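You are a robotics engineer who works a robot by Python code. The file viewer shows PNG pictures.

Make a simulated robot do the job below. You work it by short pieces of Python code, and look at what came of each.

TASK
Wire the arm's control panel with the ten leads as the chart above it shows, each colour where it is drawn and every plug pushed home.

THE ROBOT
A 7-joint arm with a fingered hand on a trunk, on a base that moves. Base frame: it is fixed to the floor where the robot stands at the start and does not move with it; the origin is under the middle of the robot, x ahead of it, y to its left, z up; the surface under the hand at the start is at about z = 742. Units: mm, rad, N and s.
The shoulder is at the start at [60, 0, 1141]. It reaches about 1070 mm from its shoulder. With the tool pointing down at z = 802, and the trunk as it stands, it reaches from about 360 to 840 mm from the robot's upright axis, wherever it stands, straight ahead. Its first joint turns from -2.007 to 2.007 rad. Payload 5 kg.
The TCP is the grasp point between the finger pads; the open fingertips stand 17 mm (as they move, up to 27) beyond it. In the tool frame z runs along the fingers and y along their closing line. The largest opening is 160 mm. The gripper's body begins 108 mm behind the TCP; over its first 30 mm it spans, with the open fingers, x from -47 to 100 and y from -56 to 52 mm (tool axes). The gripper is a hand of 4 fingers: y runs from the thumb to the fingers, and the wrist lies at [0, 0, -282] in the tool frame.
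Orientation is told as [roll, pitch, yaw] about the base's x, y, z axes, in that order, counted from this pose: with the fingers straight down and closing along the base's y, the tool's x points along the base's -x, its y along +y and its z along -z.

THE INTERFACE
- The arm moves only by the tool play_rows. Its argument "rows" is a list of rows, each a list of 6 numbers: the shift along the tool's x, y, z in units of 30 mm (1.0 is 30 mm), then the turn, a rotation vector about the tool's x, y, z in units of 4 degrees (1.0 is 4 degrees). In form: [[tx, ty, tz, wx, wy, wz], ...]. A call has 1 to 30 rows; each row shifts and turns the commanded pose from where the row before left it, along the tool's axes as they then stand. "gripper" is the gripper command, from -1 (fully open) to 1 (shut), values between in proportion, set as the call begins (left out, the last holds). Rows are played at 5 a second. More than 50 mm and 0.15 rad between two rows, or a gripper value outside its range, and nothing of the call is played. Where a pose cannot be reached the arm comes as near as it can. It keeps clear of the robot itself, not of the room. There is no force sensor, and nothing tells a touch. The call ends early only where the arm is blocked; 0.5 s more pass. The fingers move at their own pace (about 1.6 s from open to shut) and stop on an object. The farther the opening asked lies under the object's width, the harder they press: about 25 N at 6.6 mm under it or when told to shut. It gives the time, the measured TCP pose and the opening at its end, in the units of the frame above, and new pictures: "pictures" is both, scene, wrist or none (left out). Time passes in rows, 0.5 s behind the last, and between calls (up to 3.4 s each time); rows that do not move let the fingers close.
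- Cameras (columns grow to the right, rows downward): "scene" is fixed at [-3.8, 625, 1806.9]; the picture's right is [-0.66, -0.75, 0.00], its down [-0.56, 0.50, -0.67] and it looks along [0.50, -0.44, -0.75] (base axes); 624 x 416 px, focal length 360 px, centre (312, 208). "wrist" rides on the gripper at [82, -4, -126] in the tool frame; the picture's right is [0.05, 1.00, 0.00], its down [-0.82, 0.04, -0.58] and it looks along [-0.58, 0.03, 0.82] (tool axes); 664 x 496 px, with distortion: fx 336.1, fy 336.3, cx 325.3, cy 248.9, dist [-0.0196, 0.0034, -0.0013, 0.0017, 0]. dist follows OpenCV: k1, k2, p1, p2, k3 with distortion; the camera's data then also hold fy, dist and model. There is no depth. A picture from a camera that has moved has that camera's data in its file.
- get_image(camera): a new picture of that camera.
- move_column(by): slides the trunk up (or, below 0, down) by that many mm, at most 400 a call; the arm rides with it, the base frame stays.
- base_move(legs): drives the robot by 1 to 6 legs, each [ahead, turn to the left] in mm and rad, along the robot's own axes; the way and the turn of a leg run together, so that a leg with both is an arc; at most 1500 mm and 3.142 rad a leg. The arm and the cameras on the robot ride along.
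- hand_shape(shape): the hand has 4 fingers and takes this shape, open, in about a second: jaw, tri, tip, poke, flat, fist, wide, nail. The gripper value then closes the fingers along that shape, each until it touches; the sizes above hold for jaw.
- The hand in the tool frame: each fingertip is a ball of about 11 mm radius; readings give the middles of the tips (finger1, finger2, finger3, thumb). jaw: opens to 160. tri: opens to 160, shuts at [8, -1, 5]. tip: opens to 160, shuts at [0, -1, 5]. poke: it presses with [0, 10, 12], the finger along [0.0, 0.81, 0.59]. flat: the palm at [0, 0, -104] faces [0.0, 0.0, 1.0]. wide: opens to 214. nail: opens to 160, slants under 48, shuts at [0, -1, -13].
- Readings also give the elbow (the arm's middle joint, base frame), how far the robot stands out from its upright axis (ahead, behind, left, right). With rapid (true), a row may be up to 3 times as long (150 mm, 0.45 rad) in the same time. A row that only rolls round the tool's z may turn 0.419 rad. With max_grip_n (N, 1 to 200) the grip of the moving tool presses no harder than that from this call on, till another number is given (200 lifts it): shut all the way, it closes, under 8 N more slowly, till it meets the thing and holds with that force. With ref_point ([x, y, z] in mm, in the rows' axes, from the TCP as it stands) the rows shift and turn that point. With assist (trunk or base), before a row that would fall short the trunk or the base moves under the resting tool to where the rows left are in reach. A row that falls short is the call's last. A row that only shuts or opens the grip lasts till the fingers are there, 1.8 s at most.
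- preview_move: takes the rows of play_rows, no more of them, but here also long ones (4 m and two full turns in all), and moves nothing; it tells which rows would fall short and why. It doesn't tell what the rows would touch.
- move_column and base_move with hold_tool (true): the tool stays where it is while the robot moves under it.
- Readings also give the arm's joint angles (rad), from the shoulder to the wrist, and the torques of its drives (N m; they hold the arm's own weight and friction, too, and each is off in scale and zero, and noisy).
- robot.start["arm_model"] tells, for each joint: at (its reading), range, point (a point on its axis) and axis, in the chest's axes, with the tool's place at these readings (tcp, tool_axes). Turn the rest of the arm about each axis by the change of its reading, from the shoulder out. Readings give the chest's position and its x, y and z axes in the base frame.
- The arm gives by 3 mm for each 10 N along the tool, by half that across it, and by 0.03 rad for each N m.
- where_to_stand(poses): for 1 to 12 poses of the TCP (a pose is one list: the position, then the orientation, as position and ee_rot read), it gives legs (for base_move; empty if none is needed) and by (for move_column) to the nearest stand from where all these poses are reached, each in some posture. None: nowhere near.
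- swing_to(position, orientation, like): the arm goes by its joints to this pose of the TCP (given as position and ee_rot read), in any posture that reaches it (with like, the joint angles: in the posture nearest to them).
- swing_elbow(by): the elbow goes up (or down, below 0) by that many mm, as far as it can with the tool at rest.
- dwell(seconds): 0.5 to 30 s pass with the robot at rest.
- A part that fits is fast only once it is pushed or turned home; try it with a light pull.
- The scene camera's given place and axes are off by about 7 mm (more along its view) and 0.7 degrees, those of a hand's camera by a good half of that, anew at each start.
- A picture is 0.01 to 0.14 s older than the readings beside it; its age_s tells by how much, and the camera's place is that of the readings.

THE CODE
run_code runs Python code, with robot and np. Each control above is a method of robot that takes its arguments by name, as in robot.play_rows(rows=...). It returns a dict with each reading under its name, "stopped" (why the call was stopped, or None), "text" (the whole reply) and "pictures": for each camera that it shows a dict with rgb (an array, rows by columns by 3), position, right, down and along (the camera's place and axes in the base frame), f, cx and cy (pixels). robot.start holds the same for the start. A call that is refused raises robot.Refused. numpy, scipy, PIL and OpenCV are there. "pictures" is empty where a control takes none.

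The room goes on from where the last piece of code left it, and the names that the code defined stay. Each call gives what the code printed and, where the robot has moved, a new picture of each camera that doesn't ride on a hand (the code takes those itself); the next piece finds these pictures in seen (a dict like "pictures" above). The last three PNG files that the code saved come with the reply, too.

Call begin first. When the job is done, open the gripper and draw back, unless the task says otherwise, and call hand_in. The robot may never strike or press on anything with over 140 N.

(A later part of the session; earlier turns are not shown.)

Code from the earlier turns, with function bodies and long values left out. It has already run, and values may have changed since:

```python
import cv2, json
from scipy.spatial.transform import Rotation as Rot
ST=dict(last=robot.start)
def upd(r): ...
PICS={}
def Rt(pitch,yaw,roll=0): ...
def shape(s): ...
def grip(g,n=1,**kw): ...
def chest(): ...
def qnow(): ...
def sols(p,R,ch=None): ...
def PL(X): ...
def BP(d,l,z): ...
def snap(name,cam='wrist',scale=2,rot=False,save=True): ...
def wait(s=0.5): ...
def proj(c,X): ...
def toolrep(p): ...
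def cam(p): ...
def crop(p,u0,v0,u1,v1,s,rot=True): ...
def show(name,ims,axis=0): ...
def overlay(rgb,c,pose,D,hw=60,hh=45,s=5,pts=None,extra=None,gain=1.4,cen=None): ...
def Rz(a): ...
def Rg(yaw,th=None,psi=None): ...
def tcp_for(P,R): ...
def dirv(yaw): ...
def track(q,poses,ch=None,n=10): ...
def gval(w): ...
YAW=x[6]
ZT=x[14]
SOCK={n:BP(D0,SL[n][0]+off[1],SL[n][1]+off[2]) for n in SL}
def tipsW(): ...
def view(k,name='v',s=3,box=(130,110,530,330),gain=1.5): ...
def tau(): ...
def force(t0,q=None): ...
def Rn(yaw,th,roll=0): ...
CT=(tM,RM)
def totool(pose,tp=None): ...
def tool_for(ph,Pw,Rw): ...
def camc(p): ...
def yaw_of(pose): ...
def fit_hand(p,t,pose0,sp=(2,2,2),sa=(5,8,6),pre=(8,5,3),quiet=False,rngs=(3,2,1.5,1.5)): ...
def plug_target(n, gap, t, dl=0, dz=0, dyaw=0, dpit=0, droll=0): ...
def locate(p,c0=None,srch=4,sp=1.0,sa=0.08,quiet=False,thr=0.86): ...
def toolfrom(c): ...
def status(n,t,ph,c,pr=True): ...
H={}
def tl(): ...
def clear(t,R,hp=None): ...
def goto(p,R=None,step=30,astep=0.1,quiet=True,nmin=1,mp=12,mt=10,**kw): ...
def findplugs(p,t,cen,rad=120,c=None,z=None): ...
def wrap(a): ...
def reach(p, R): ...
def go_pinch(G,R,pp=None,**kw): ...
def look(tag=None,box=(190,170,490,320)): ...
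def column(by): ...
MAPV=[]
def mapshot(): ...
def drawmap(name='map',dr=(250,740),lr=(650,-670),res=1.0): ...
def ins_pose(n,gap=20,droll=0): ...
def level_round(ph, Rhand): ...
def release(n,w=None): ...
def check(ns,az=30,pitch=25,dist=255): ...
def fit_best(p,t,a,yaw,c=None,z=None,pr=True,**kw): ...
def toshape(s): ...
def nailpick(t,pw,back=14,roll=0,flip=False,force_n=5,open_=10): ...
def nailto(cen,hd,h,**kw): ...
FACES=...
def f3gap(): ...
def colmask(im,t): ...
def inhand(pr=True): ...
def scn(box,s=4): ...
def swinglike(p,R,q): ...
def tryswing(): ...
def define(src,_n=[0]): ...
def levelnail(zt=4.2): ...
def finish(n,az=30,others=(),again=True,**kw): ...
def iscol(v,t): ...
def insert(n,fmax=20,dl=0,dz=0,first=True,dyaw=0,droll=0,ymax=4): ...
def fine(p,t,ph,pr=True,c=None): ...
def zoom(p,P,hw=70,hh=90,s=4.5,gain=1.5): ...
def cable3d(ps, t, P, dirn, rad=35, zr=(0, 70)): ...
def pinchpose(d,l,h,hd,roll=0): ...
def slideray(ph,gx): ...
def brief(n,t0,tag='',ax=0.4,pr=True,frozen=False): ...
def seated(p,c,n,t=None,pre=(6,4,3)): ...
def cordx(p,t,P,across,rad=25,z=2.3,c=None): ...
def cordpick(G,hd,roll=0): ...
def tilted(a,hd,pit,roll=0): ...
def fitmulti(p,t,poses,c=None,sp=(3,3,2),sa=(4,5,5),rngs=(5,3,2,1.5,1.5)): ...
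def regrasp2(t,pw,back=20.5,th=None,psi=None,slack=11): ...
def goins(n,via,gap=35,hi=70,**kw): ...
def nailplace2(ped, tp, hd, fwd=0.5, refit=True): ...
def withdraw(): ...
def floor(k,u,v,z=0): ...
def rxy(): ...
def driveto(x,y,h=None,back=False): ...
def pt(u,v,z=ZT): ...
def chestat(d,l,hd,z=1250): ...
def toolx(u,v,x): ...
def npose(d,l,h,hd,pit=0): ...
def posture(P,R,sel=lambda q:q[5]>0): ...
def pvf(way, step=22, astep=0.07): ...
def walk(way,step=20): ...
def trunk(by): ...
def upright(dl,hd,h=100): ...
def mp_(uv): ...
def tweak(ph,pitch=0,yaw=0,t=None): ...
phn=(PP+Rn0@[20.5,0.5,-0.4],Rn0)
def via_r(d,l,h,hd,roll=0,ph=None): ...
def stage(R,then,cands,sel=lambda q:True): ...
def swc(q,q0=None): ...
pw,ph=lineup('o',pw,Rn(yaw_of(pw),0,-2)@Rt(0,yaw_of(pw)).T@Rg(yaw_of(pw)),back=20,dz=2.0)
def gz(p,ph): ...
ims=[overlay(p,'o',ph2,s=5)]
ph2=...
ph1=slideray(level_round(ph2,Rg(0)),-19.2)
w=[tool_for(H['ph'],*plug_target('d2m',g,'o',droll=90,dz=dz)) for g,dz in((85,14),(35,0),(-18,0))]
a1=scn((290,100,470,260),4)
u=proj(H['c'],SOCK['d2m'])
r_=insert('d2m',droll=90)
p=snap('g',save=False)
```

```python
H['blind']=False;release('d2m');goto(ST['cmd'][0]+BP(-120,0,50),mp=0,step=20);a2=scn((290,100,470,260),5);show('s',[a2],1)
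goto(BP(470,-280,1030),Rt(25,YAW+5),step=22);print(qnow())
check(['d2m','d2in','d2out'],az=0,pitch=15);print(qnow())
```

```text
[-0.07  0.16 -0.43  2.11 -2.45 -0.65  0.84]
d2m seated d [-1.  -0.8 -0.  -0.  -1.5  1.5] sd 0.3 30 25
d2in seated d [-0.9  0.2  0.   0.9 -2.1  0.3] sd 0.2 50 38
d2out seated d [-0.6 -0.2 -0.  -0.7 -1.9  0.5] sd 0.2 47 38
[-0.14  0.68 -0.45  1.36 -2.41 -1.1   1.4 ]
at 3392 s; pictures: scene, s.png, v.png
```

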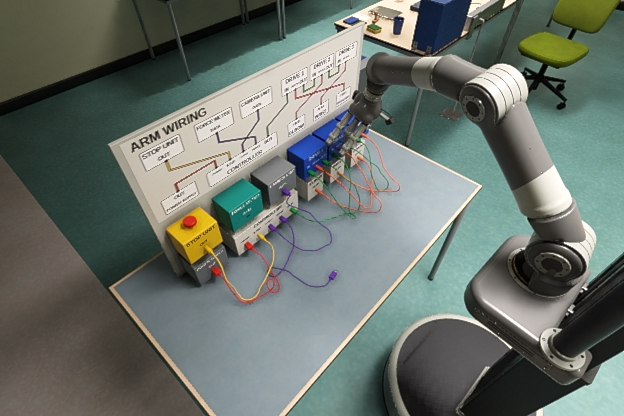

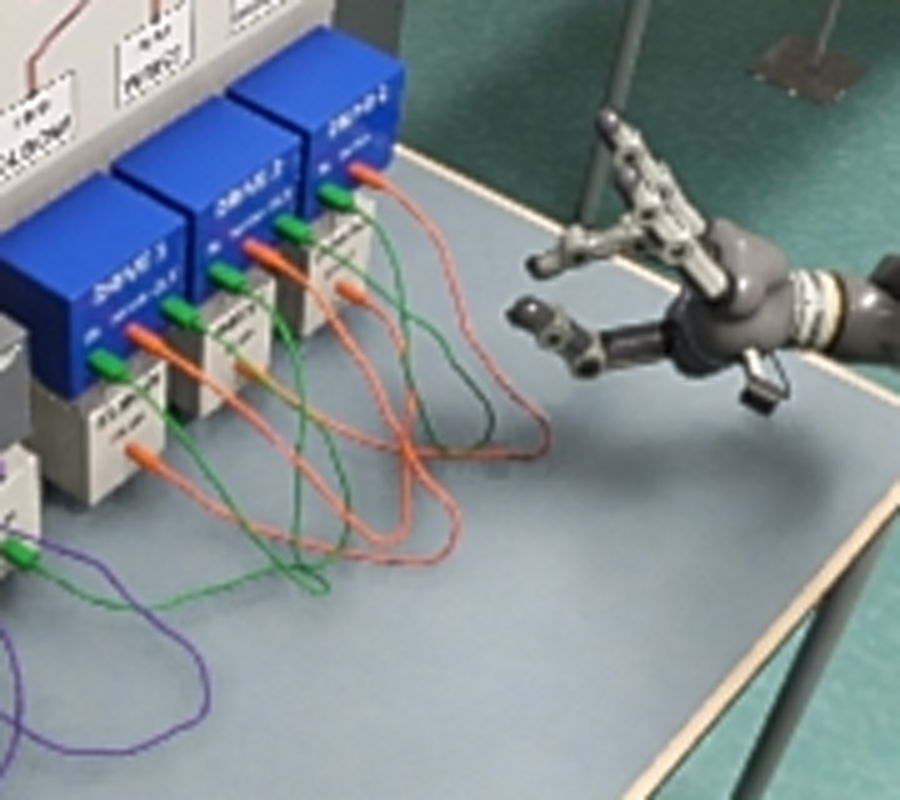

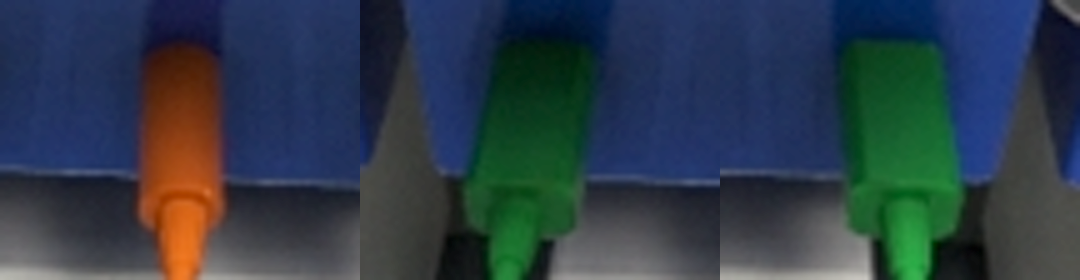

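```python
shape('wide');MAPV.clear()
goto(BP(450,-150,ZT+290),Rt(-5,YAW+0))
for d,l,h,hd,pit in[(470,60,200,5,-5),(470,230,230,10,-5)]:
    reach(BP(d,l,ZT+h),Rt(pit,YAW+hd));mapshot()
drawmap(dr=(380,720),lr=(380,-120),res=1/3);print(qnow(),FACES)
show('s',[scn((190,170,370,320),6)],1)
```

```text
[-0.85  0.71 -0.3   1.37 -2.5  -1.4   2.24] [(310, 428, 884, 983), (135, 264, 884, 982), (-25, 104.5, 884, 982), (-192, -68, 884, 982), (-327, -203, 884, 982), (-462, -338, 884, 982), (310, 428, 741, 857), (-29.6, 269.5, 741, 857), (-174.6, -86, 741, 857), (-309, -221, 741, 857), (-444, -355, 741, 857)]
at 3400 s; pictures: scene, map.png, s.png
```

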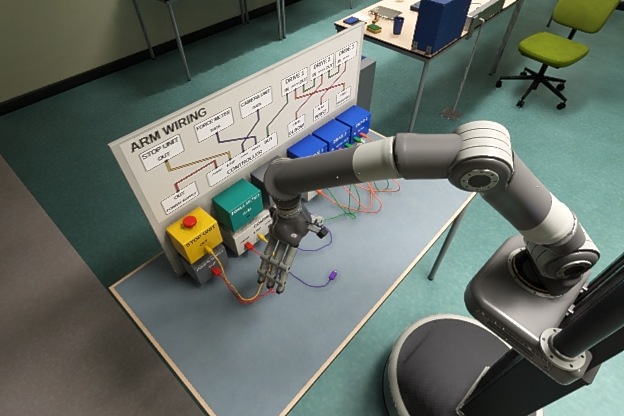

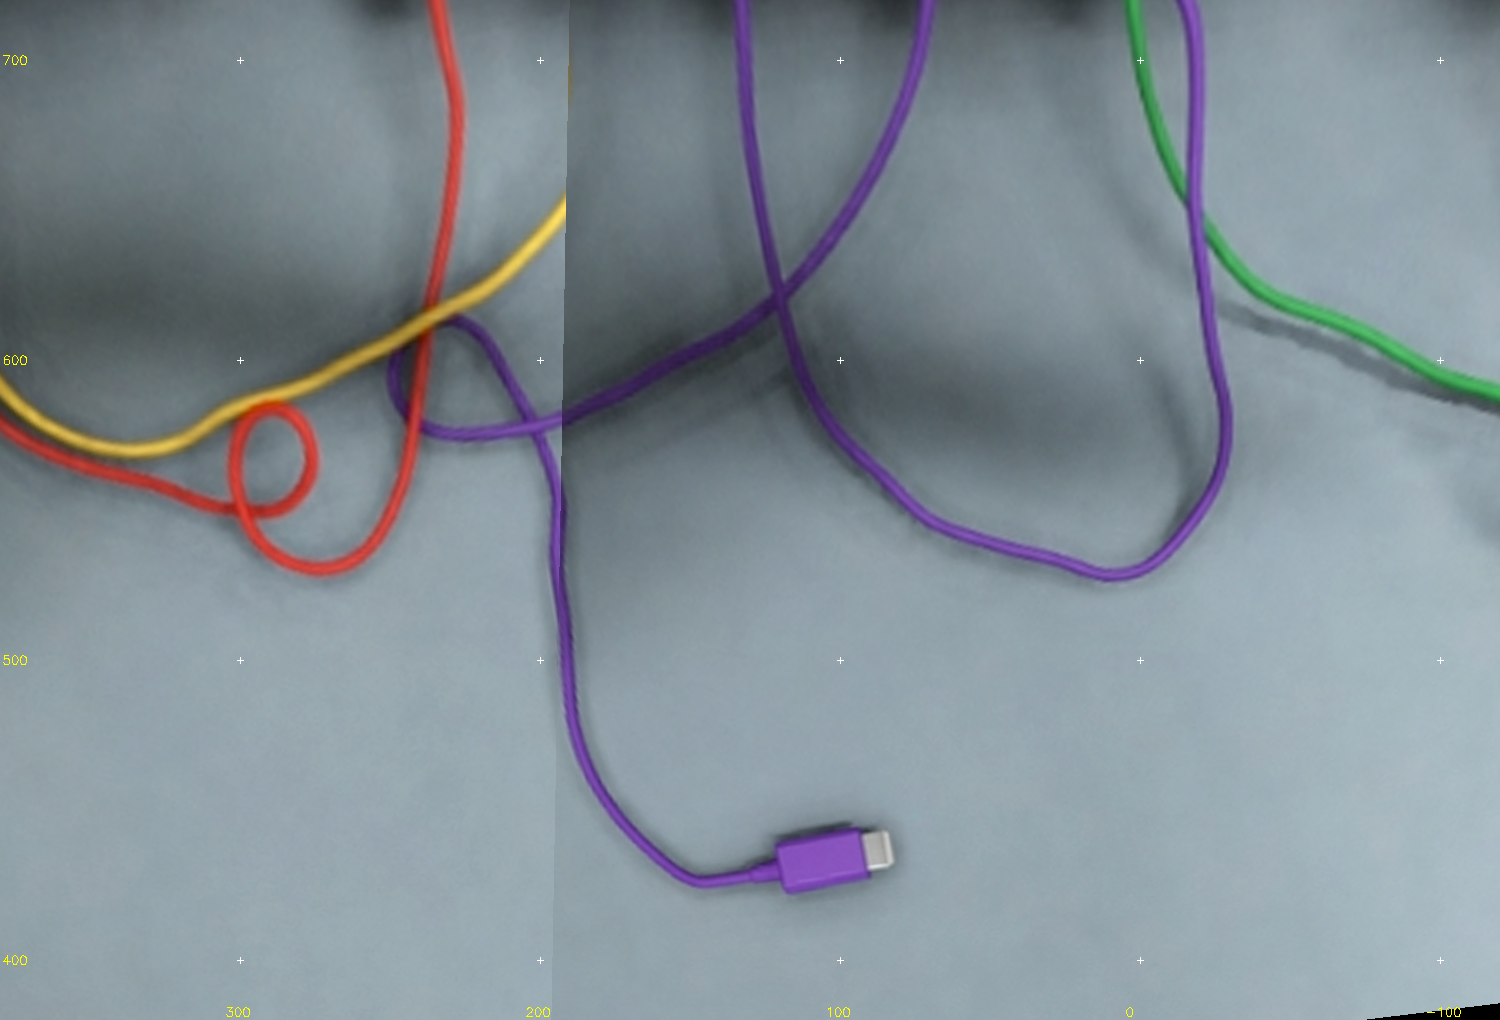

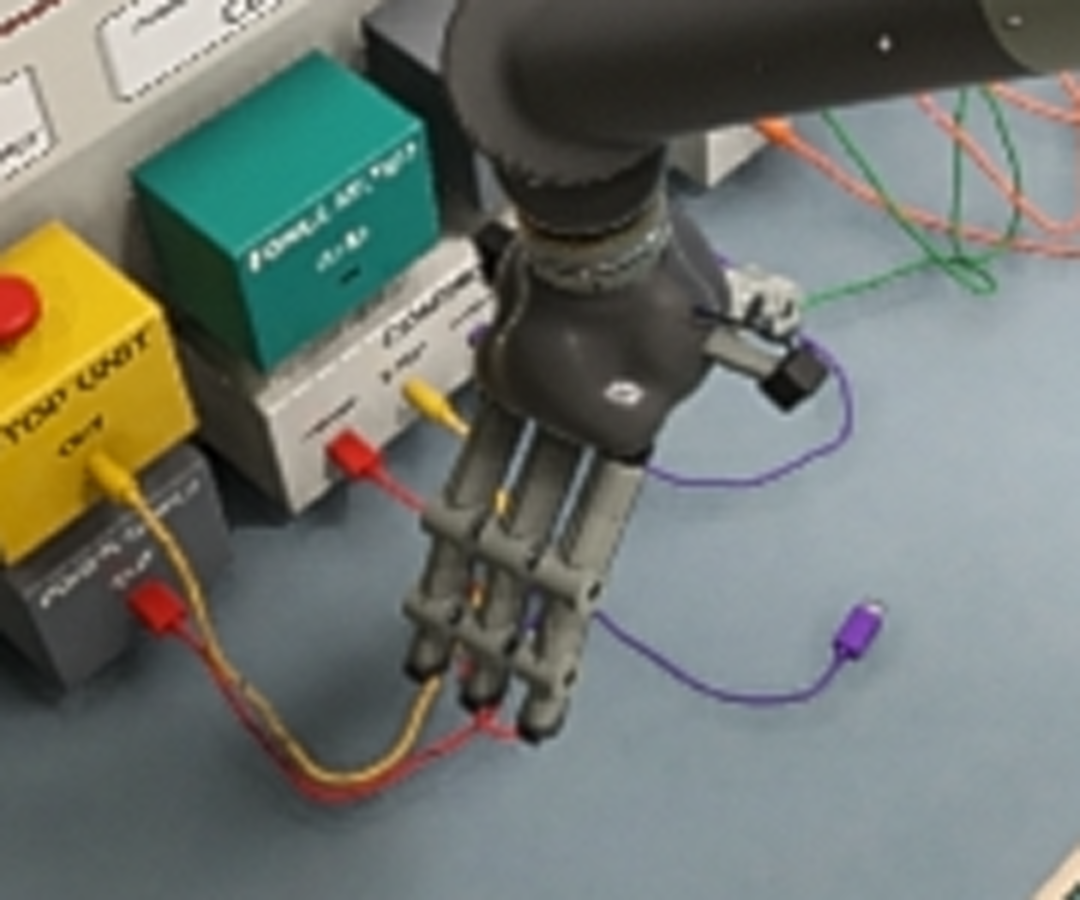

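```python
shape('tip');grip(gval(40))
goto(BP(320,60,ZT+250),Rt(0,YAW-10));print(qnow())
Rr_=Rt(0,YAW-76)
P_=BP(330,60,ZT+230);qs=[q for q in sols(P_,Rr_) if q[5]>0 and abs(q[2])<0.5]
for q in qs: print(q.round(2),swc(q))
q=qs[0];assert swc(q)[0]>110 and swc(q)[1]>170
swinglike(P_,Rr_,q)
goto(BP(425,110,ZT+90));p=snap('g',save=False);fs=findplugs(p,'p',BP(436,100,ZT),40);print([(PL(f[0]).round(),wrap(f[1]-YAW)) for f in fs])
PU=fit_best(p,'p',*fs[0]);print(Rn(0,0,5)@np.array([0,124,0]))
```

```text
[-1.    0.13 -0.49  2.19 -2.79 -0.98  2.4 ]
[-0.53  0.17 -0.    2.18 -0.24  0.92 -0.03] [174. 214.]
swung [-0.55  0.17 -0.02  2.18 -0.24  0.91 -0.03]
[(array([436.,  91., 747.]), np.float64(-78.58999597205408))]
plug p [435.4  91.5   7.3] hd -78.9 n 46 37
[  0.   123.53  10.81]
at 3413 s; pictures: scene
```

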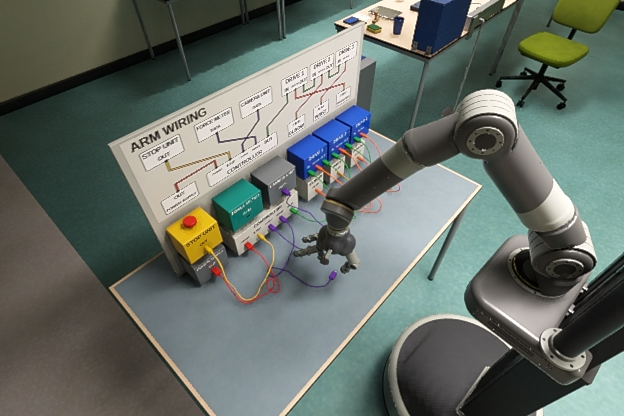

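```python
nailpick('p',PU,back=12,roll=4,force_n=7,open_=8);inhand();show('v',ST['ims']+[cv2.resize(ST['ov'],(395,300))],1)
way=[nailto(BP(d,l,0),hd,h) for d,l,hd,h in[(440,80,-70,48),(480,52,-45,48),(525,46,-22,46),(575,34,-15,44)]];print(pvf(way));walk(way,step=14);inhand()
p=snap('g',save=False);MAPV[:]=[p];drawmap(dr=(470,620),lr=(120,-40),res=0.2);show('s',[scn((250,190,370,300),7)],1)
```

```text
plug p [436.1  90.4   8.4] hd -79.5 n 57 46
nail h [20.3 13.7 13.8] F 9 opening 10.0
in hand rpy [ 10.   -0.6 -81.1] tips [[-11.2, 17.3, 2.9], [-10.0, -16.6, 9.1]] op 10.0
every row is in reach
0 [-0.43  0.75  0.04  1.86 -0.2   0.61 -0.11] [ 235.  -16. 1382.]
1 [-0.28  0.81  0.14  1.76 -0.36  0.69 -0.54] [ 257.  -56. 1371.]
2 [-0.2   0.89  0.23  1.61 -0.49  0.8  -0.93] [ 280.  -74. 1344.]
3 [-0.15  0.98  0.26  1.43 -0.54  0.91 -1.13] [ 304.  -85. 1314.]
in hand rpy [  5.2  -2.6 -15.1] tips [[-10.9, 17.2, 2.6], [-9.8, -16.7, 8.3]] op 10.0
at 3428 s; pictures: scene, v.png, map.png, s.png
```

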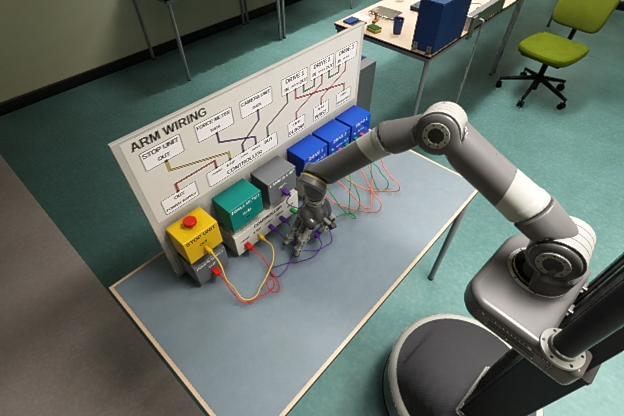

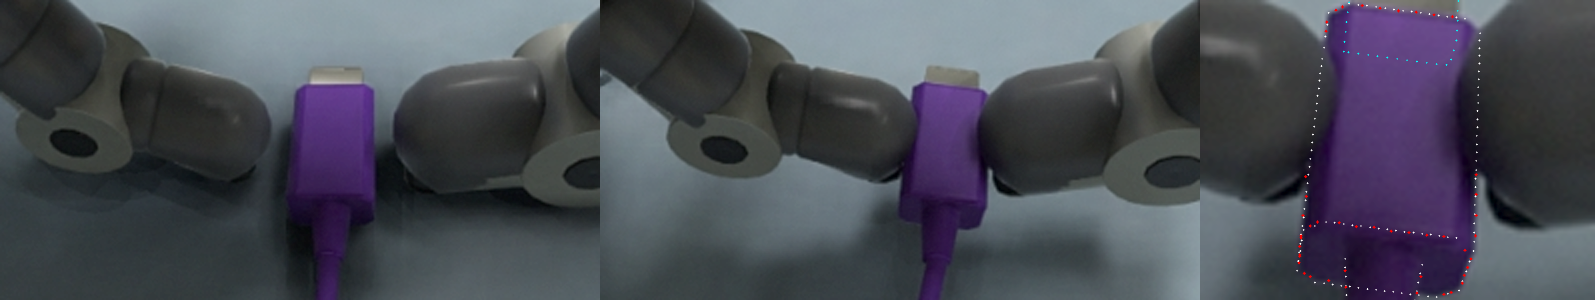

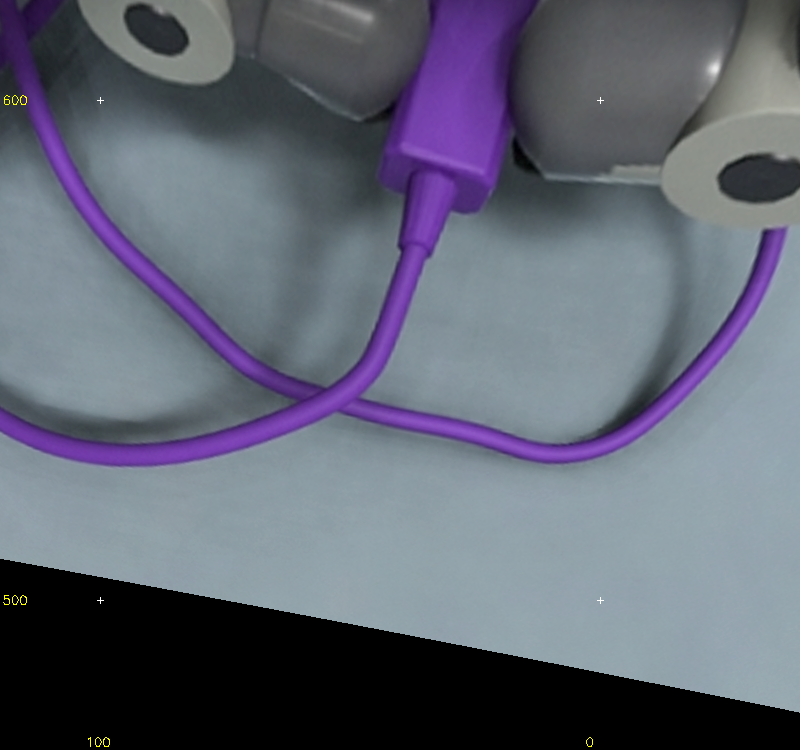

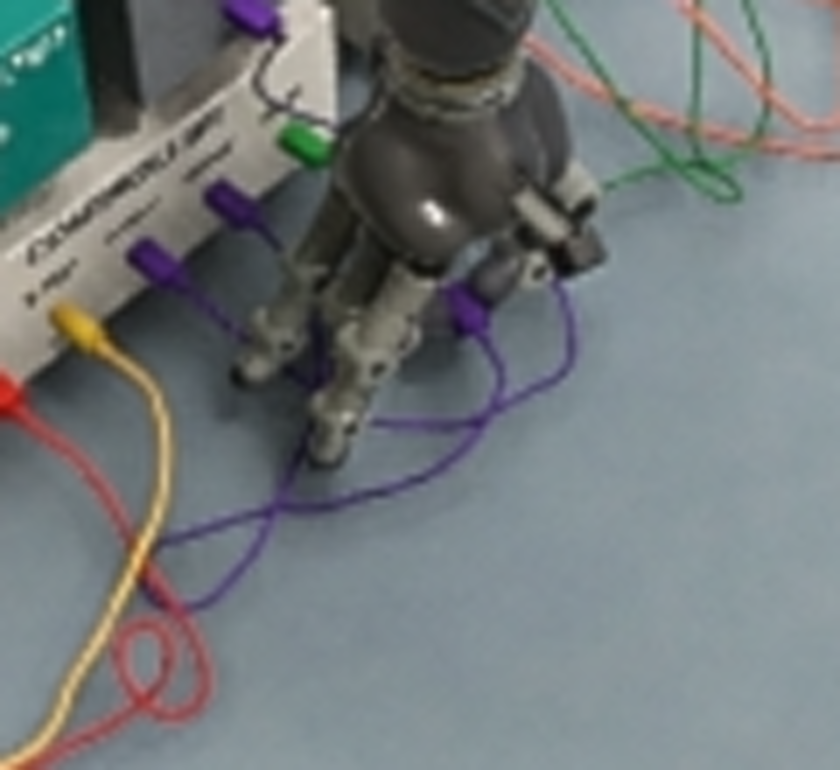

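```python
hd=-14;yA=YAW+hd;cab=BP(536.5,40,0);p=PICS['g'];bias=toolrep(p)[0]-p['cmd'][0];print(PL(bias))
cen=cab+(23-13.65)*dirv(yA)-np.r_[bias[:2],0];bz=0.6*bias[2]
goto(*nailto(cen-4*dirv(yA),hd,26),step=8,mt=-15);goto(*nailto(cen,hd,15-bz),step=5,mt=-15);i0=look();t0=tau()
goto(*nailto(cen,hd,10.5-bz),step=2.5,mt=-15);i1=look();print(force(t0).round(1))
grip(gval(16.5+3.5),max_grip_n=200);i2=look();show('pl',[i0,i1,i2],1)
```

```text
[ 0.03  1.09 -0.39]
[-1.3 -1.   3. ]
at 3432 s; pictures: scene, pl.png
```

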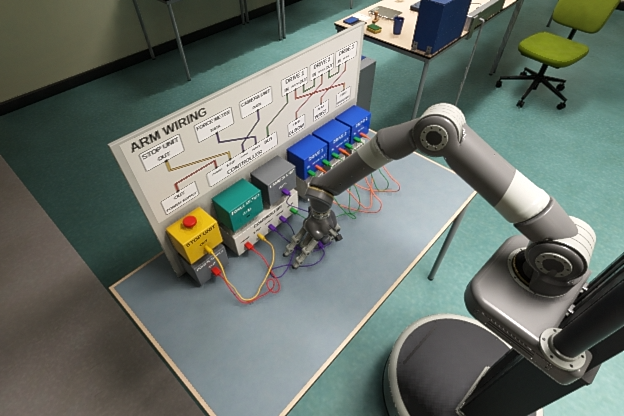

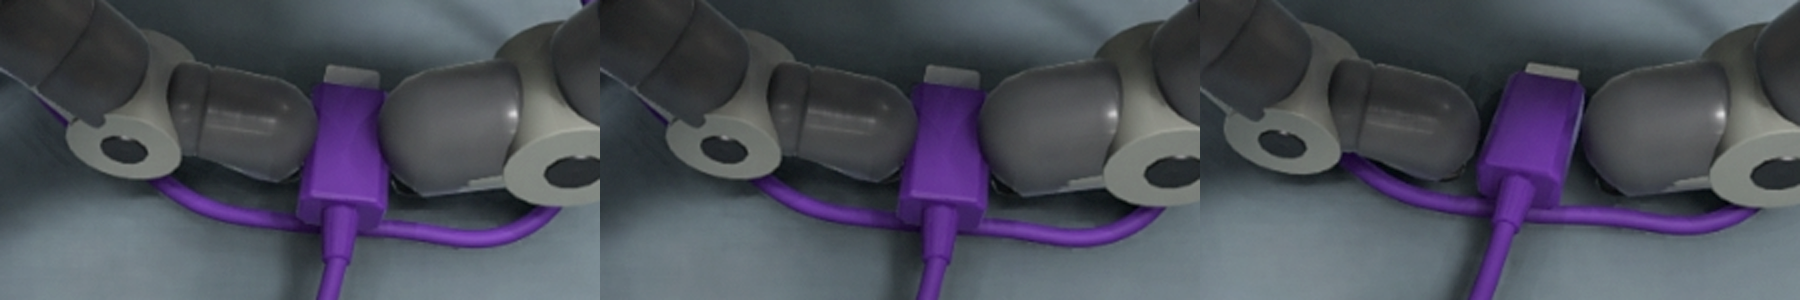

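```python
withdraw();toshape('tip');grip(gval(30),max_grip_n=200)
y_=yA-9;Gp=cen+np.r_[0,0,0];Gp=np.r_[cen[:2],ZT]
R_=Rg(y_,30);go_pinch(Gp+[0,0,36]-4*dirv(y_),R_,step=14,mt=0);p=snap('g',save=False);c=camc(p)
cands=[(Gp+dirv(y_)*(13.6+dx)+[0,0,6]+dy*dirv(y_+90),Rz(y_+ya)@Rot.from_euler('y',-pi,degrees=True).as_matrix()) for dx in(0,4) for dy in(-2,1) for ya in(0,-6) for pi in(0,-10)]
pw=fitmulti(p,'p',cands,c=c,sp=(3,3,2),sa=(4,6,6));print('rear centre height',(pw[0]-27.3*pw[1][:,0])[2]-ZT)
show('v',[ST['ov'],view('g',None,2,(190,102,490,330),1.4)],1);print(qnow())
```

```text
multi [560.8  34.6   7.9] rpy [ -2.2  -7.2 -22.5] 62 46
rear centre height 11.373010546529144
[-0.91  0.86 -0.52  2.01 -0.42 -0.11 -0.15]
at 3441 s; pictures: scene, v.png
```

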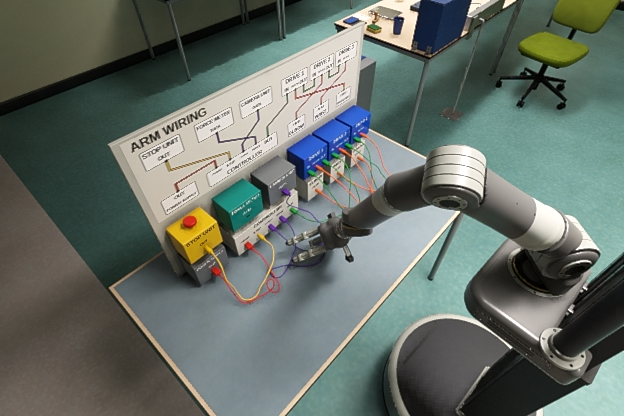

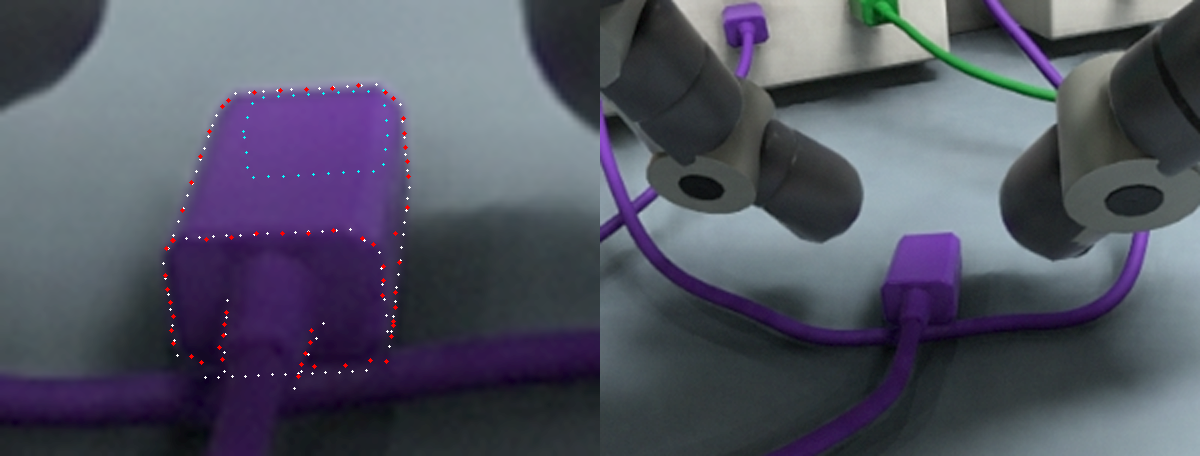

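```python
y_=yaw_of(pw);tips_=np.array([[30,124,-15],[0,19.5,5.8],[-30,124,-15],[0,-22,4.0]])
G=pw[0]-18*pw[1][:,0];G[2]=ZT+13
def Rroll(y,th,roll): return Rot.from_rotvec(dirv(y)*np.radians(roll)).as_matrix()@Rg(y,th)
for roll in(0,-3,-5):
    R=Rroll(y_,40,roll);T=tcp_for(G,R);print(roll,[(PL(T+R@x)-[0,0,ZT]).round(1) for x in tips_],clear(T,R))
R_=Rroll(y_,40,-4)
then=[(tcp_for(G+[0,0,20],R_),R_),(tcp_for(G,R_),R_),(tcp_for(G+[0,0,80],R_),R_),via_r(540,110,160,-10,0,phn),ins_pose('force_d',95),ins_pose('force_d',-10)]
tr=track(qnow(),then);print(tr[:2],np.round(tr[2],2));print(pvf(then))
```

```text
0 [array([548.2, 170.6,  21.1]), array([551.1,  60.2,  14.1]), array([590.6, 153. ,  59.6]), array([537.4,  21.1,  11.3])] (np.float64(121.6054123560931), np.float64(-1.680400699562938), 1, 3)
-3 [array([548.2, 170.9,  14.7]), array([551.1,  60.2,  13. ]), array([591.5, 155.2,  53.2]), array([537.4,  21. ,  12.4])] (np.float64(120.76250797931914), np.float64(-0.23218556591120887), 1, 3)
-5 [array([548.2, 170.9,  10.5]), array([551.1,  60.2,  12.3]), array([592. , 156.4,  48.9]), array([537.4,  21. ,  13.2])] (np.float64(120.27160484923661), np.float64(0.5908972683098455), 1, 0)
(np.float64(0.35404012015301944), np.float64(0.030483221052103986)) [[-0.91  0.86 -0.52  2.01 -0.42 -0.11 -0.15]
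 [-1.23  1.06 -0.78  2.03 -0.23 -0.19 -0.09]
 [-1.23  1.11 -0.77  2.01 -0.2  -0.22 -0.07]
 [-1.24  0.89 -0.81  2.08 -0.32 -0.09 -0.15]
 [-1.53  0.85 -1.    2.21 -0.25 -0.3  -0.16]
 [-1.29  0.83 -0.79  1.91 -0.46 -0.21 -0.21]
 [-0.9   0.87 -0.48  1.58 -0.69 -0.03 -0.26]]
every row is in reach
at 3441 s; pictures: scene
```

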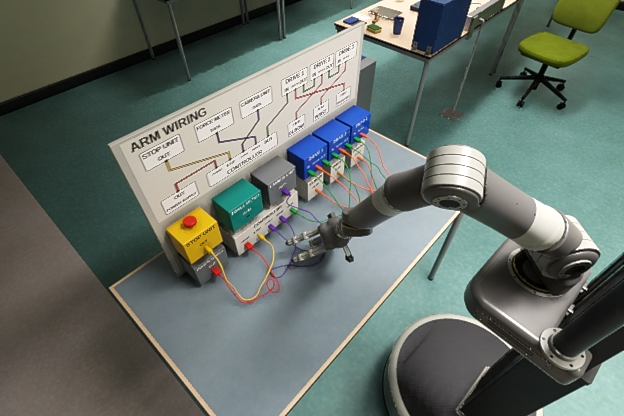

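```python
R_=Rroll(y_,40,-3)
then=[(tcp_for(G,R_),R_),(tcp_for(G+[0,0,80],R_),R_),via_r(540,110,160,-10,0,phn),ins_pose('force_d',95),ins_pose('force_d',-10)]
c0,C0=chest()
for dz in(0,100,180):
    ch=(c0+[0,0,dz],C0)
    for q0 in sols(tcp_for(G+[0,0,25],R_),R_,ch):
        tr=track(q0,then,ch)
        if tr: print(dz,'m %.2f s %.2f'%tr[:2],q0.round(2),tr[2][-1].round(2))
```

```text
0 m 0.35 s 0.07 [-0.64  0.81 -0.11  2.05  1.16 -0.53 -1.68] [-0.81  0.84 -0.35  1.58  1.21 -0.07 -2.22]
0 m 0.01 s 0.03 [-1.22  1.04 -0.77  2.05  2.85  0.21  2.91] [-0.9   0.87 -0.48  1.58  2.49  0.03  2.82]
0 m 0.35 s 0.21 [-0.5   0.81  0.05  2.05 -2.25  0.63  1.06] [-0.64  0.81 -0.11  1.58 -1.83  0.21  0.55]
100 m 0.41 s 0.25 [-0.67  1.07 -0.13  1.93  0.99 -0.6  -1.4 ] [-0.7   1.01 -0.19  1.53  0.78 -0.25 -1.73]
100 m 0.15 s 0.39 [-1.37  1.47 -0.91  1.93  2.4   0.42 -2.65] [-1.21  1.34 -1.01  1.53  2.06  0.45 -2.72]
100 m 0.25 s 0.34 [-0.48  1.06  0.07  1.93 -2.45  0.74  1.21] [-0.56  1.    0.    1.53 -2.33  0.34  0.94]
180 m 0.51 s 0.33 [-0.67  1.27 -0.12  1.79  0.95 -0.64 -1.3 ] [-0.68  1.17 -0.17  1.44  0.68 -0.33 -1.58]
180 m 0.25 s 0.41 [-1.39  1.7  -0.9   1.79  2.46  0.43 -2.54] [-1.24  1.59 -1.1   1.44  2.2   0.53 -2.65]
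180 m 0.13 s 0.42 [-0.48  1.26  0.07  1.79 -2.53  0.79  1.27] [-0.55  1.16  0.03  1.44 -2.51  0.42  1.07]
at 3441 s; pictures: none, as the robot has not moved
```

```python
column(160);goto(tcp_for(G+[0,0,90],R_),R_);print(qnow());upd(robot.swing_elbow(by=150));print(qnow())
tr=track(qnow(),then);print(tr[:2],np.round(tr[2],2))
grip(gval(27));go_pinch(G+[0,0,20],R_,step=14,mt=0);p=snap('g',save=False)
pw=fitmulti(p,'p',[(pw[0]+BP(dx,dy,0),pw[1]) for dx,dy in((0,0),(2.5,0),(-2.5,0),(0,2.5),(0,-2.5))],c=camc(p),sp=(2,2,2),sa=(2,2,2))
show('v',[ST['ov'],view('g',None,2,(190,102,490,330),1.4)],1);print(qnow())
```

```text
column [-88.4, -126.8, 1287.0] [ 0.67  0.56 -0.76]
[-1.22  1.3  -0.74  1.94 -0.1  -0.31  0.02]
[-0.76  1.07 -0.23  1.94  0.93 -0.53 -1.31]
(np.float64(0.48346894944060903), np.float64(0.2890574495777056)) [[-0.76  1.07 -0.22  1.94  0.93 -0.53 -1.31]
 [-0.72  1.29 -0.18  1.77  0.92 -0.6  -1.24]
 [-0.75  1.09 -0.22  1.92  0.93 -0.53 -1.3 ]
 [-0.8   0.95 -0.15  2.08  0.81 -0.77 -1.2 ]
 [-0.79  1.01 -0.16  1.8   0.68 -0.54 -1.39]
 [-0.72  1.14 -0.22  1.46  0.62 -0.29 -1.51]]
multi [560.5  33.8   7.6] rpy [ -2.8  -8.3 -23. ] 63 45
[-0.73  1.25 -0.19  1.81  0.92 -0.59 -1.24]
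at 3449 s; pictures: scene, v.png
```

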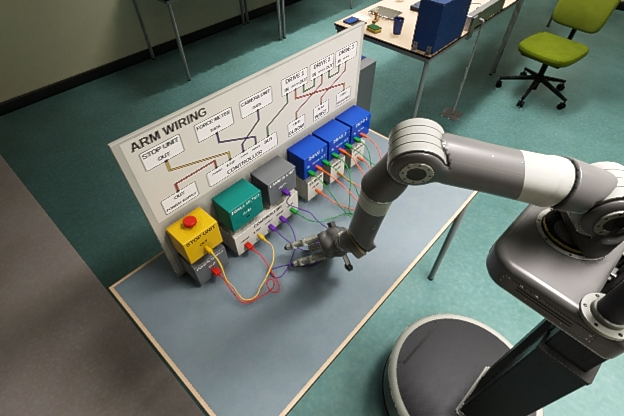

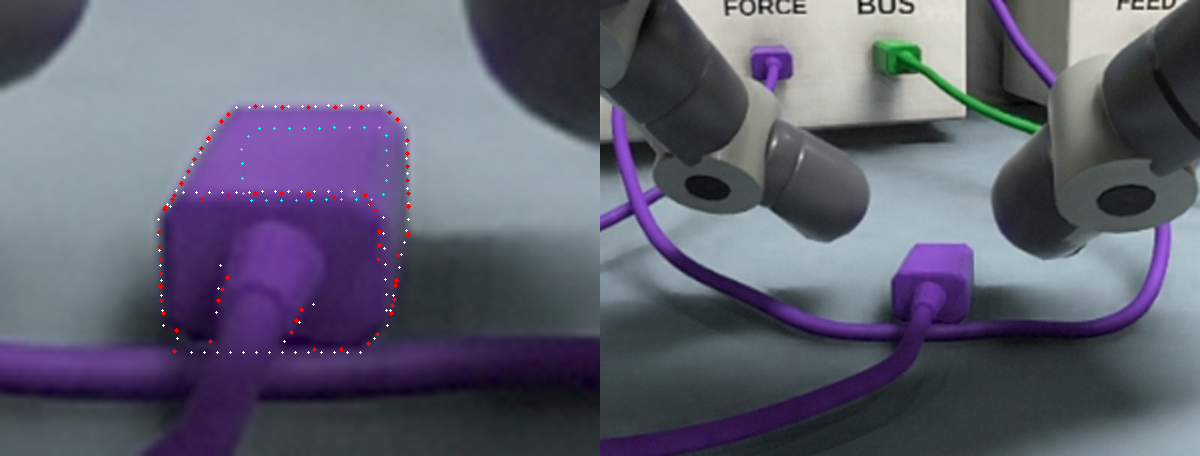

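```python
y_=yaw_of(pw);R_=Rroll(y_,39.5,-3);G=pw[0]-17.5*pw[1][:,0];G[2]=ZT+13;grip(gval(25.5))
go_pinch(G+[0,0,7],R_,step=7,mt=-8);t0=tau();log=[]
for h in(3,0.5,-1.5,-3.5,-5.5):
    go_pinch(G+[0,0,h],R_,step=4,mt=-12);F=force(t0)[2];log.append((h,round(F,1),(tipsW()[[0,1,3],2]-ZT).round(1)))
    if F>6: break
print(log)
p=snap('g',save=False);pw=fitmulti(p,'p',[(pw[0]+BP(dx,dy,0),pw[1]) for dx,dy in((0,0),(2.5,0),(-2.5,0),(0,2.5),(0,-2.5))],c=camc(p),sp=(2,2,2),sa=(2,2,2))
ph=totool(pw,ST['cmd']);print(((np.array(p['tips'])[[1,3]]-ph[0])@ph[1]).round(1))
show('v',[ST['ov'],view('g',None,2,(190,102,490,330),1.4)],1)
```

```text
[(3, np.float64(3.2), array([20.5, 17. , 16.3])), (0.5, np.float64(8.1), array([19.5, 16.6, 16.1]))]
multi [565.5  33.3   1.5] rpy [ -1.1 -17.3 -19.5] 36 31
[[-23.5  23.3   5.1]
 [-24.6 -24.7   3.3]]
at 3452 s; pictures: scene, v.png
```

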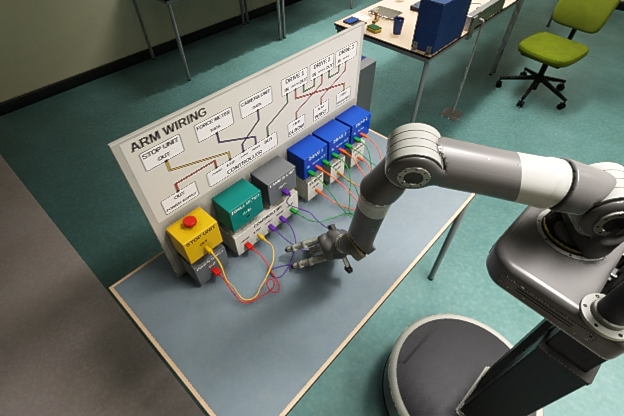

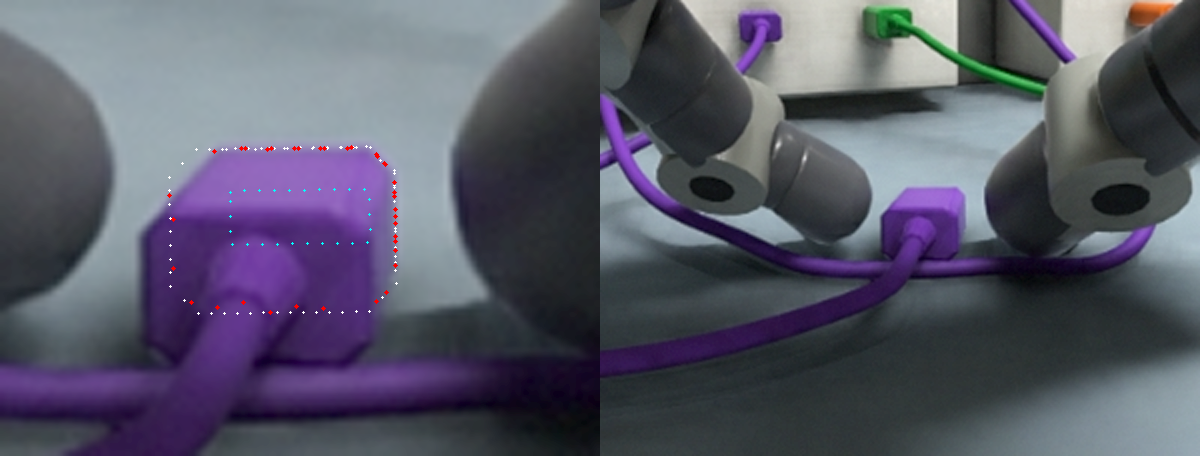

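```python
pw0=(BP(560.5,33.8,ZT+7.6),Rz(YAW-23)@Rot.from_euler('yx',[8,-2],degrees=True).as_matrix())
c=cam(p);pw=fitmulti(p,'p',[(pw0[0]+BP(dx,dy,dz),pw0[1]) for dx,dy in((0,0),(2.5,0),(0,2),(0,-2)) for dz in(0,-1.5,1.5)],c=c,sp=(2,2,2),sa=(2,2,2))
ph=totool(pw,toolfrom(c));print(((np.array(p['tips'])[[1,3]]-ph[0])@ph[1]).round(1))
im,m_=crop(p,250,190,410,300,7);T=np.array(p['tips'])
for k in (1,3):
    u=m_(proj(CT,T[k]));r=7*336*11/np.linalg.norm(T[k]-CT[0]);cv2.circle(im,tuple(int(x) for x in u),int(r),(255,255,0),1)
show('v',[(255*np.clip(im[::-1,::-1]/255*1.6,0,1)**0.7).astype(np.uint8)],1);show('s',[ST['ov']],1)
```

```text
multi [561.2  33.8   7.7] rpy [ -0.9  -7.5 -23. ] 60 42
[[-18.9  22.2   7.6]
 [-17.1 -25.9   6.5]]
at 3452 s; pictures: v.png, s.png
```

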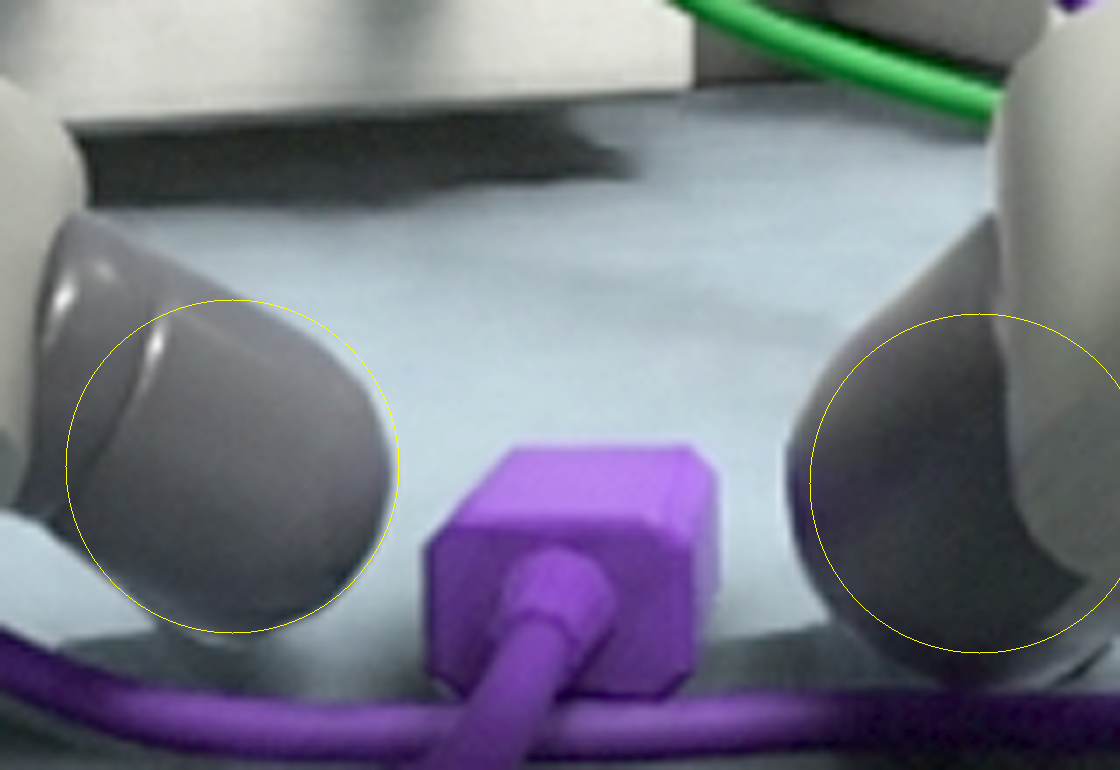

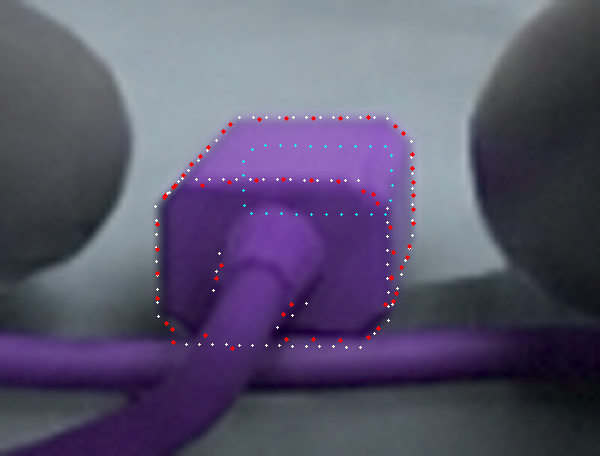

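```python
y_=yaw_of(pw);G=pw[0]-17*pw[1][:,0];G[2]=ZT+13;R_=Rroll(y_,39.5,-7.5)
goto(ST['cmd'][0]+[0,0,8],mt=-12);go_pinch(G+[0,0,9]+1.0*dirv(y_+90),R_,step=7,mt=-12);t0=tau();log=[]
for h in(3,0.5,-1.5,-3.5,-5.5,-7):
    go_pinch(G+[0,0,h]+1.0*dirv(y_+90),R_,step=4,mt=-16);F=force(t0)[2];log.append((h,round(float(F),1),(tipsW()[[0,1,3],2]-ZT).round(1).tolist()))
    if F>13: break
print(log)
p=snap('g',save=False);c=cam(p);pw=fitmulti(p,'p',[(pw[0]+BP(dx,dy,dz),pw[1]) for dx,dy in((0,0),(2.5,0),(0,2),(0,-2)) for dz in(0,-1.5,1.5)],c=c,sp=(2,2,2),sa=(2,2,2))
ph=totool(pw,toolfrom(c));print(((np.array(p['tips'])[[1,3]]-ph[0])@ph[1]).round(1))
show('v',[ST['ov'],view('g',None,2,(190,102,490,330),1.4)],1)
```

```text
[(3, 0.6, [9.8, 13.8, 16.9]), (0.5, 3.5, [10.0, 13.5, 16.4]), (-1.5, 11.7, [10.0, 13.5, 16.6]), (-3.5, 16.0, [8.7, 14.3, 16.6])]
multi [560.3  34.6   7.5] rpy [ -1.   -8.7 -13.1] 55 41
[[-13.6  30.    5.6]
 [-19.2 -21.3   6.1]]
at 3456 s; pictures: scene, v.png
```

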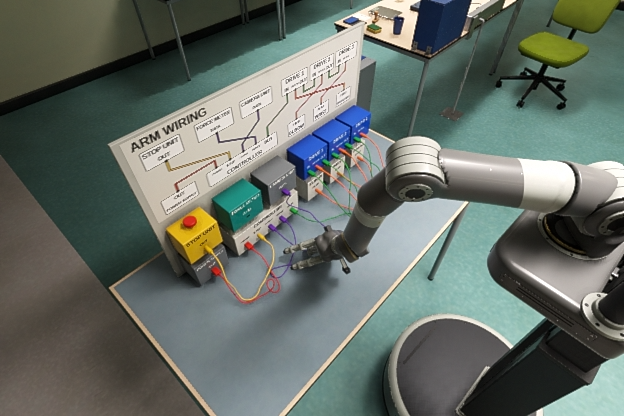

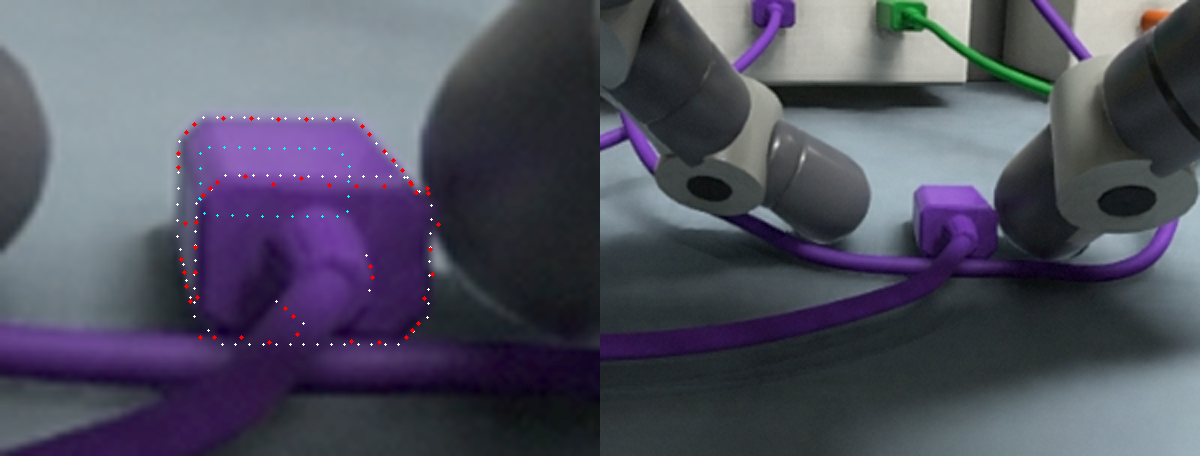

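```python
goto(ST['cmd'][0]+[0,0,11],mt=-18);p=snap('g',save=False);c=cam(p)
pw=fitmulti(p,'p',[(pw[0]+BP(dx,dy,0),pw[1]@Rz(ya)) for dx,dy in((0,0),(0,2),(0,-2)) for ya in(0,-5,-10)],c=c,sp=(2,2,2),sa=(2,2,3))
bias=toolrep(p)[0]-p['cmd'][0];y_=yaw_of(pw);G=pw[0]-18*pw[1][:,0]-bias;G[2]=ZT+13;R_=Rroll(y_,36,-6.5)
go_pinch(G+[0,0,7],R_,step=7,mt=-16);t0=tau();go_pinch(G+[0,0,0.5],R_,step=4,mt=-16);print(force(t0)[2],(tipsW()[[0,1,3],2]-ZT).round(1))
p=snap('g',save=False);c=cam(p);pw=fitmulti(p,'p',[(pw[0]+BP(dx,dy,dz),pw[1]@Rz(ya)) for dx,dy in((0,0),(0,2),(0,-2)) for dz in(0,-1.5,1.5) for ya in(0,6)],c=c,sp=(2,2,2),sa=(2,2,3))
ph=totool(pw,toolfrom(c));print(((np.array(p['tips'])[[1,3]]-ph[0])@ph[1]).round(1));i0=look()
grip(1,max_grip_n=8);wait(0.5);i1=look();print(ST['last']['opening'],(tipsW()[[0,1,3],2]-ZT).round(1))
goto(ST['cmd'][0]+[0,0,12],step=4,mt=-18);i2=look();print(ST['last']['opening']);show('v',[i0,i1,i2],1)
```

```text
multi [560.2  36.    7.9] rpy [ -0.4  -9.  -10. ] 50 38
9.338105990673572 [12.4 14.3 16.4]
multi [560.4  34.7   7.5] rpy [-1.3 -9.4 -4.3] 56 44
[[-17.2  25.7   5.4]
 [-19.9 -23.    6. ]]
13.2 [ 9.3 16.3 17.6]
12.8
at 3462 s; pictures: scene, v.png
```

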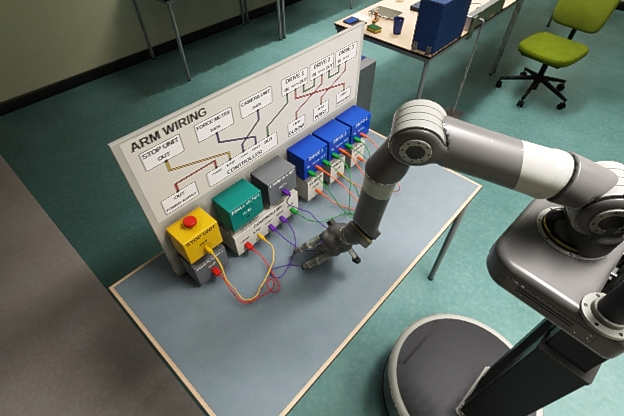

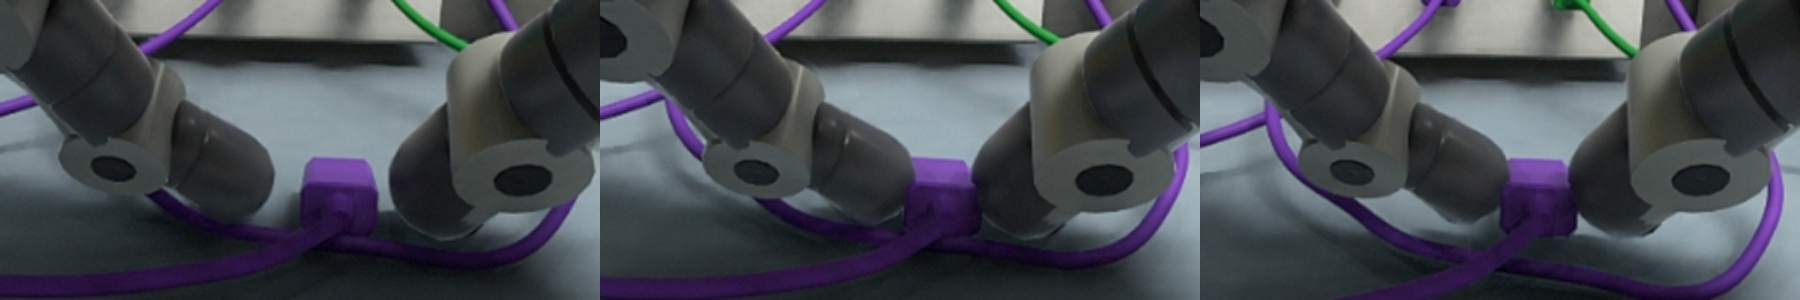

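```python
goto(ST['cmd'][0]+[0,0,8],step=4,mt=-18);p=snap('g',save=False)
ph2=fitmulti(p,'p',[(ph[0]+ph[1]@[0,dy,dz],ph[1]@Rz(ya)) for dy in(0,1.5) for dz in(0,-1) for ya in(0,-4)],c=CT,sp=(1,2,2),sa=(3,3,4))
def tp(p,ph): return ((np.array(p['tips'])[[1,3,2]]-ph[0])@ph[1]).round(1).tolist()
print(tp(p,ph2),ST['last']['opening']);ims=[ST['ov']]
for f in(14,):
    grip(1,max_grip_n=f);wait(1.0);p=snap('g',save=False);ph2=fit_hand(p,'p',ph2,sp=(0.5,2,2));print(ST['last']['opening']);ims.append(ST['ov'])
show('v',ims,1);H.update(t='p',ph=ph2);show('s',[scn((250,190,370,300),7)],1)
```

```text
multi [  -9.2   -0.4 -717.4] rpy [-178.5   45.3  170.3] 38 29
[[-17.7, 17.2, 5.9], [-21.7, -19.3, 6.8], [3.4, 102.9, 33.0]] 12.5
hand d [ 0.4  0.2 -0.2  1.1 -0.2 -1. ] sd [0.4 0.1 0.1 0.7 0.2 0.5] n 36 24 mad 0.13 tips [[-18.4, 17.1, 5.8], [-21.5, -18.2, 7.8], [2.7, 95.6, 28.8]]
11.4
at 3465 s; pictures: scene, v.png, s.png
```

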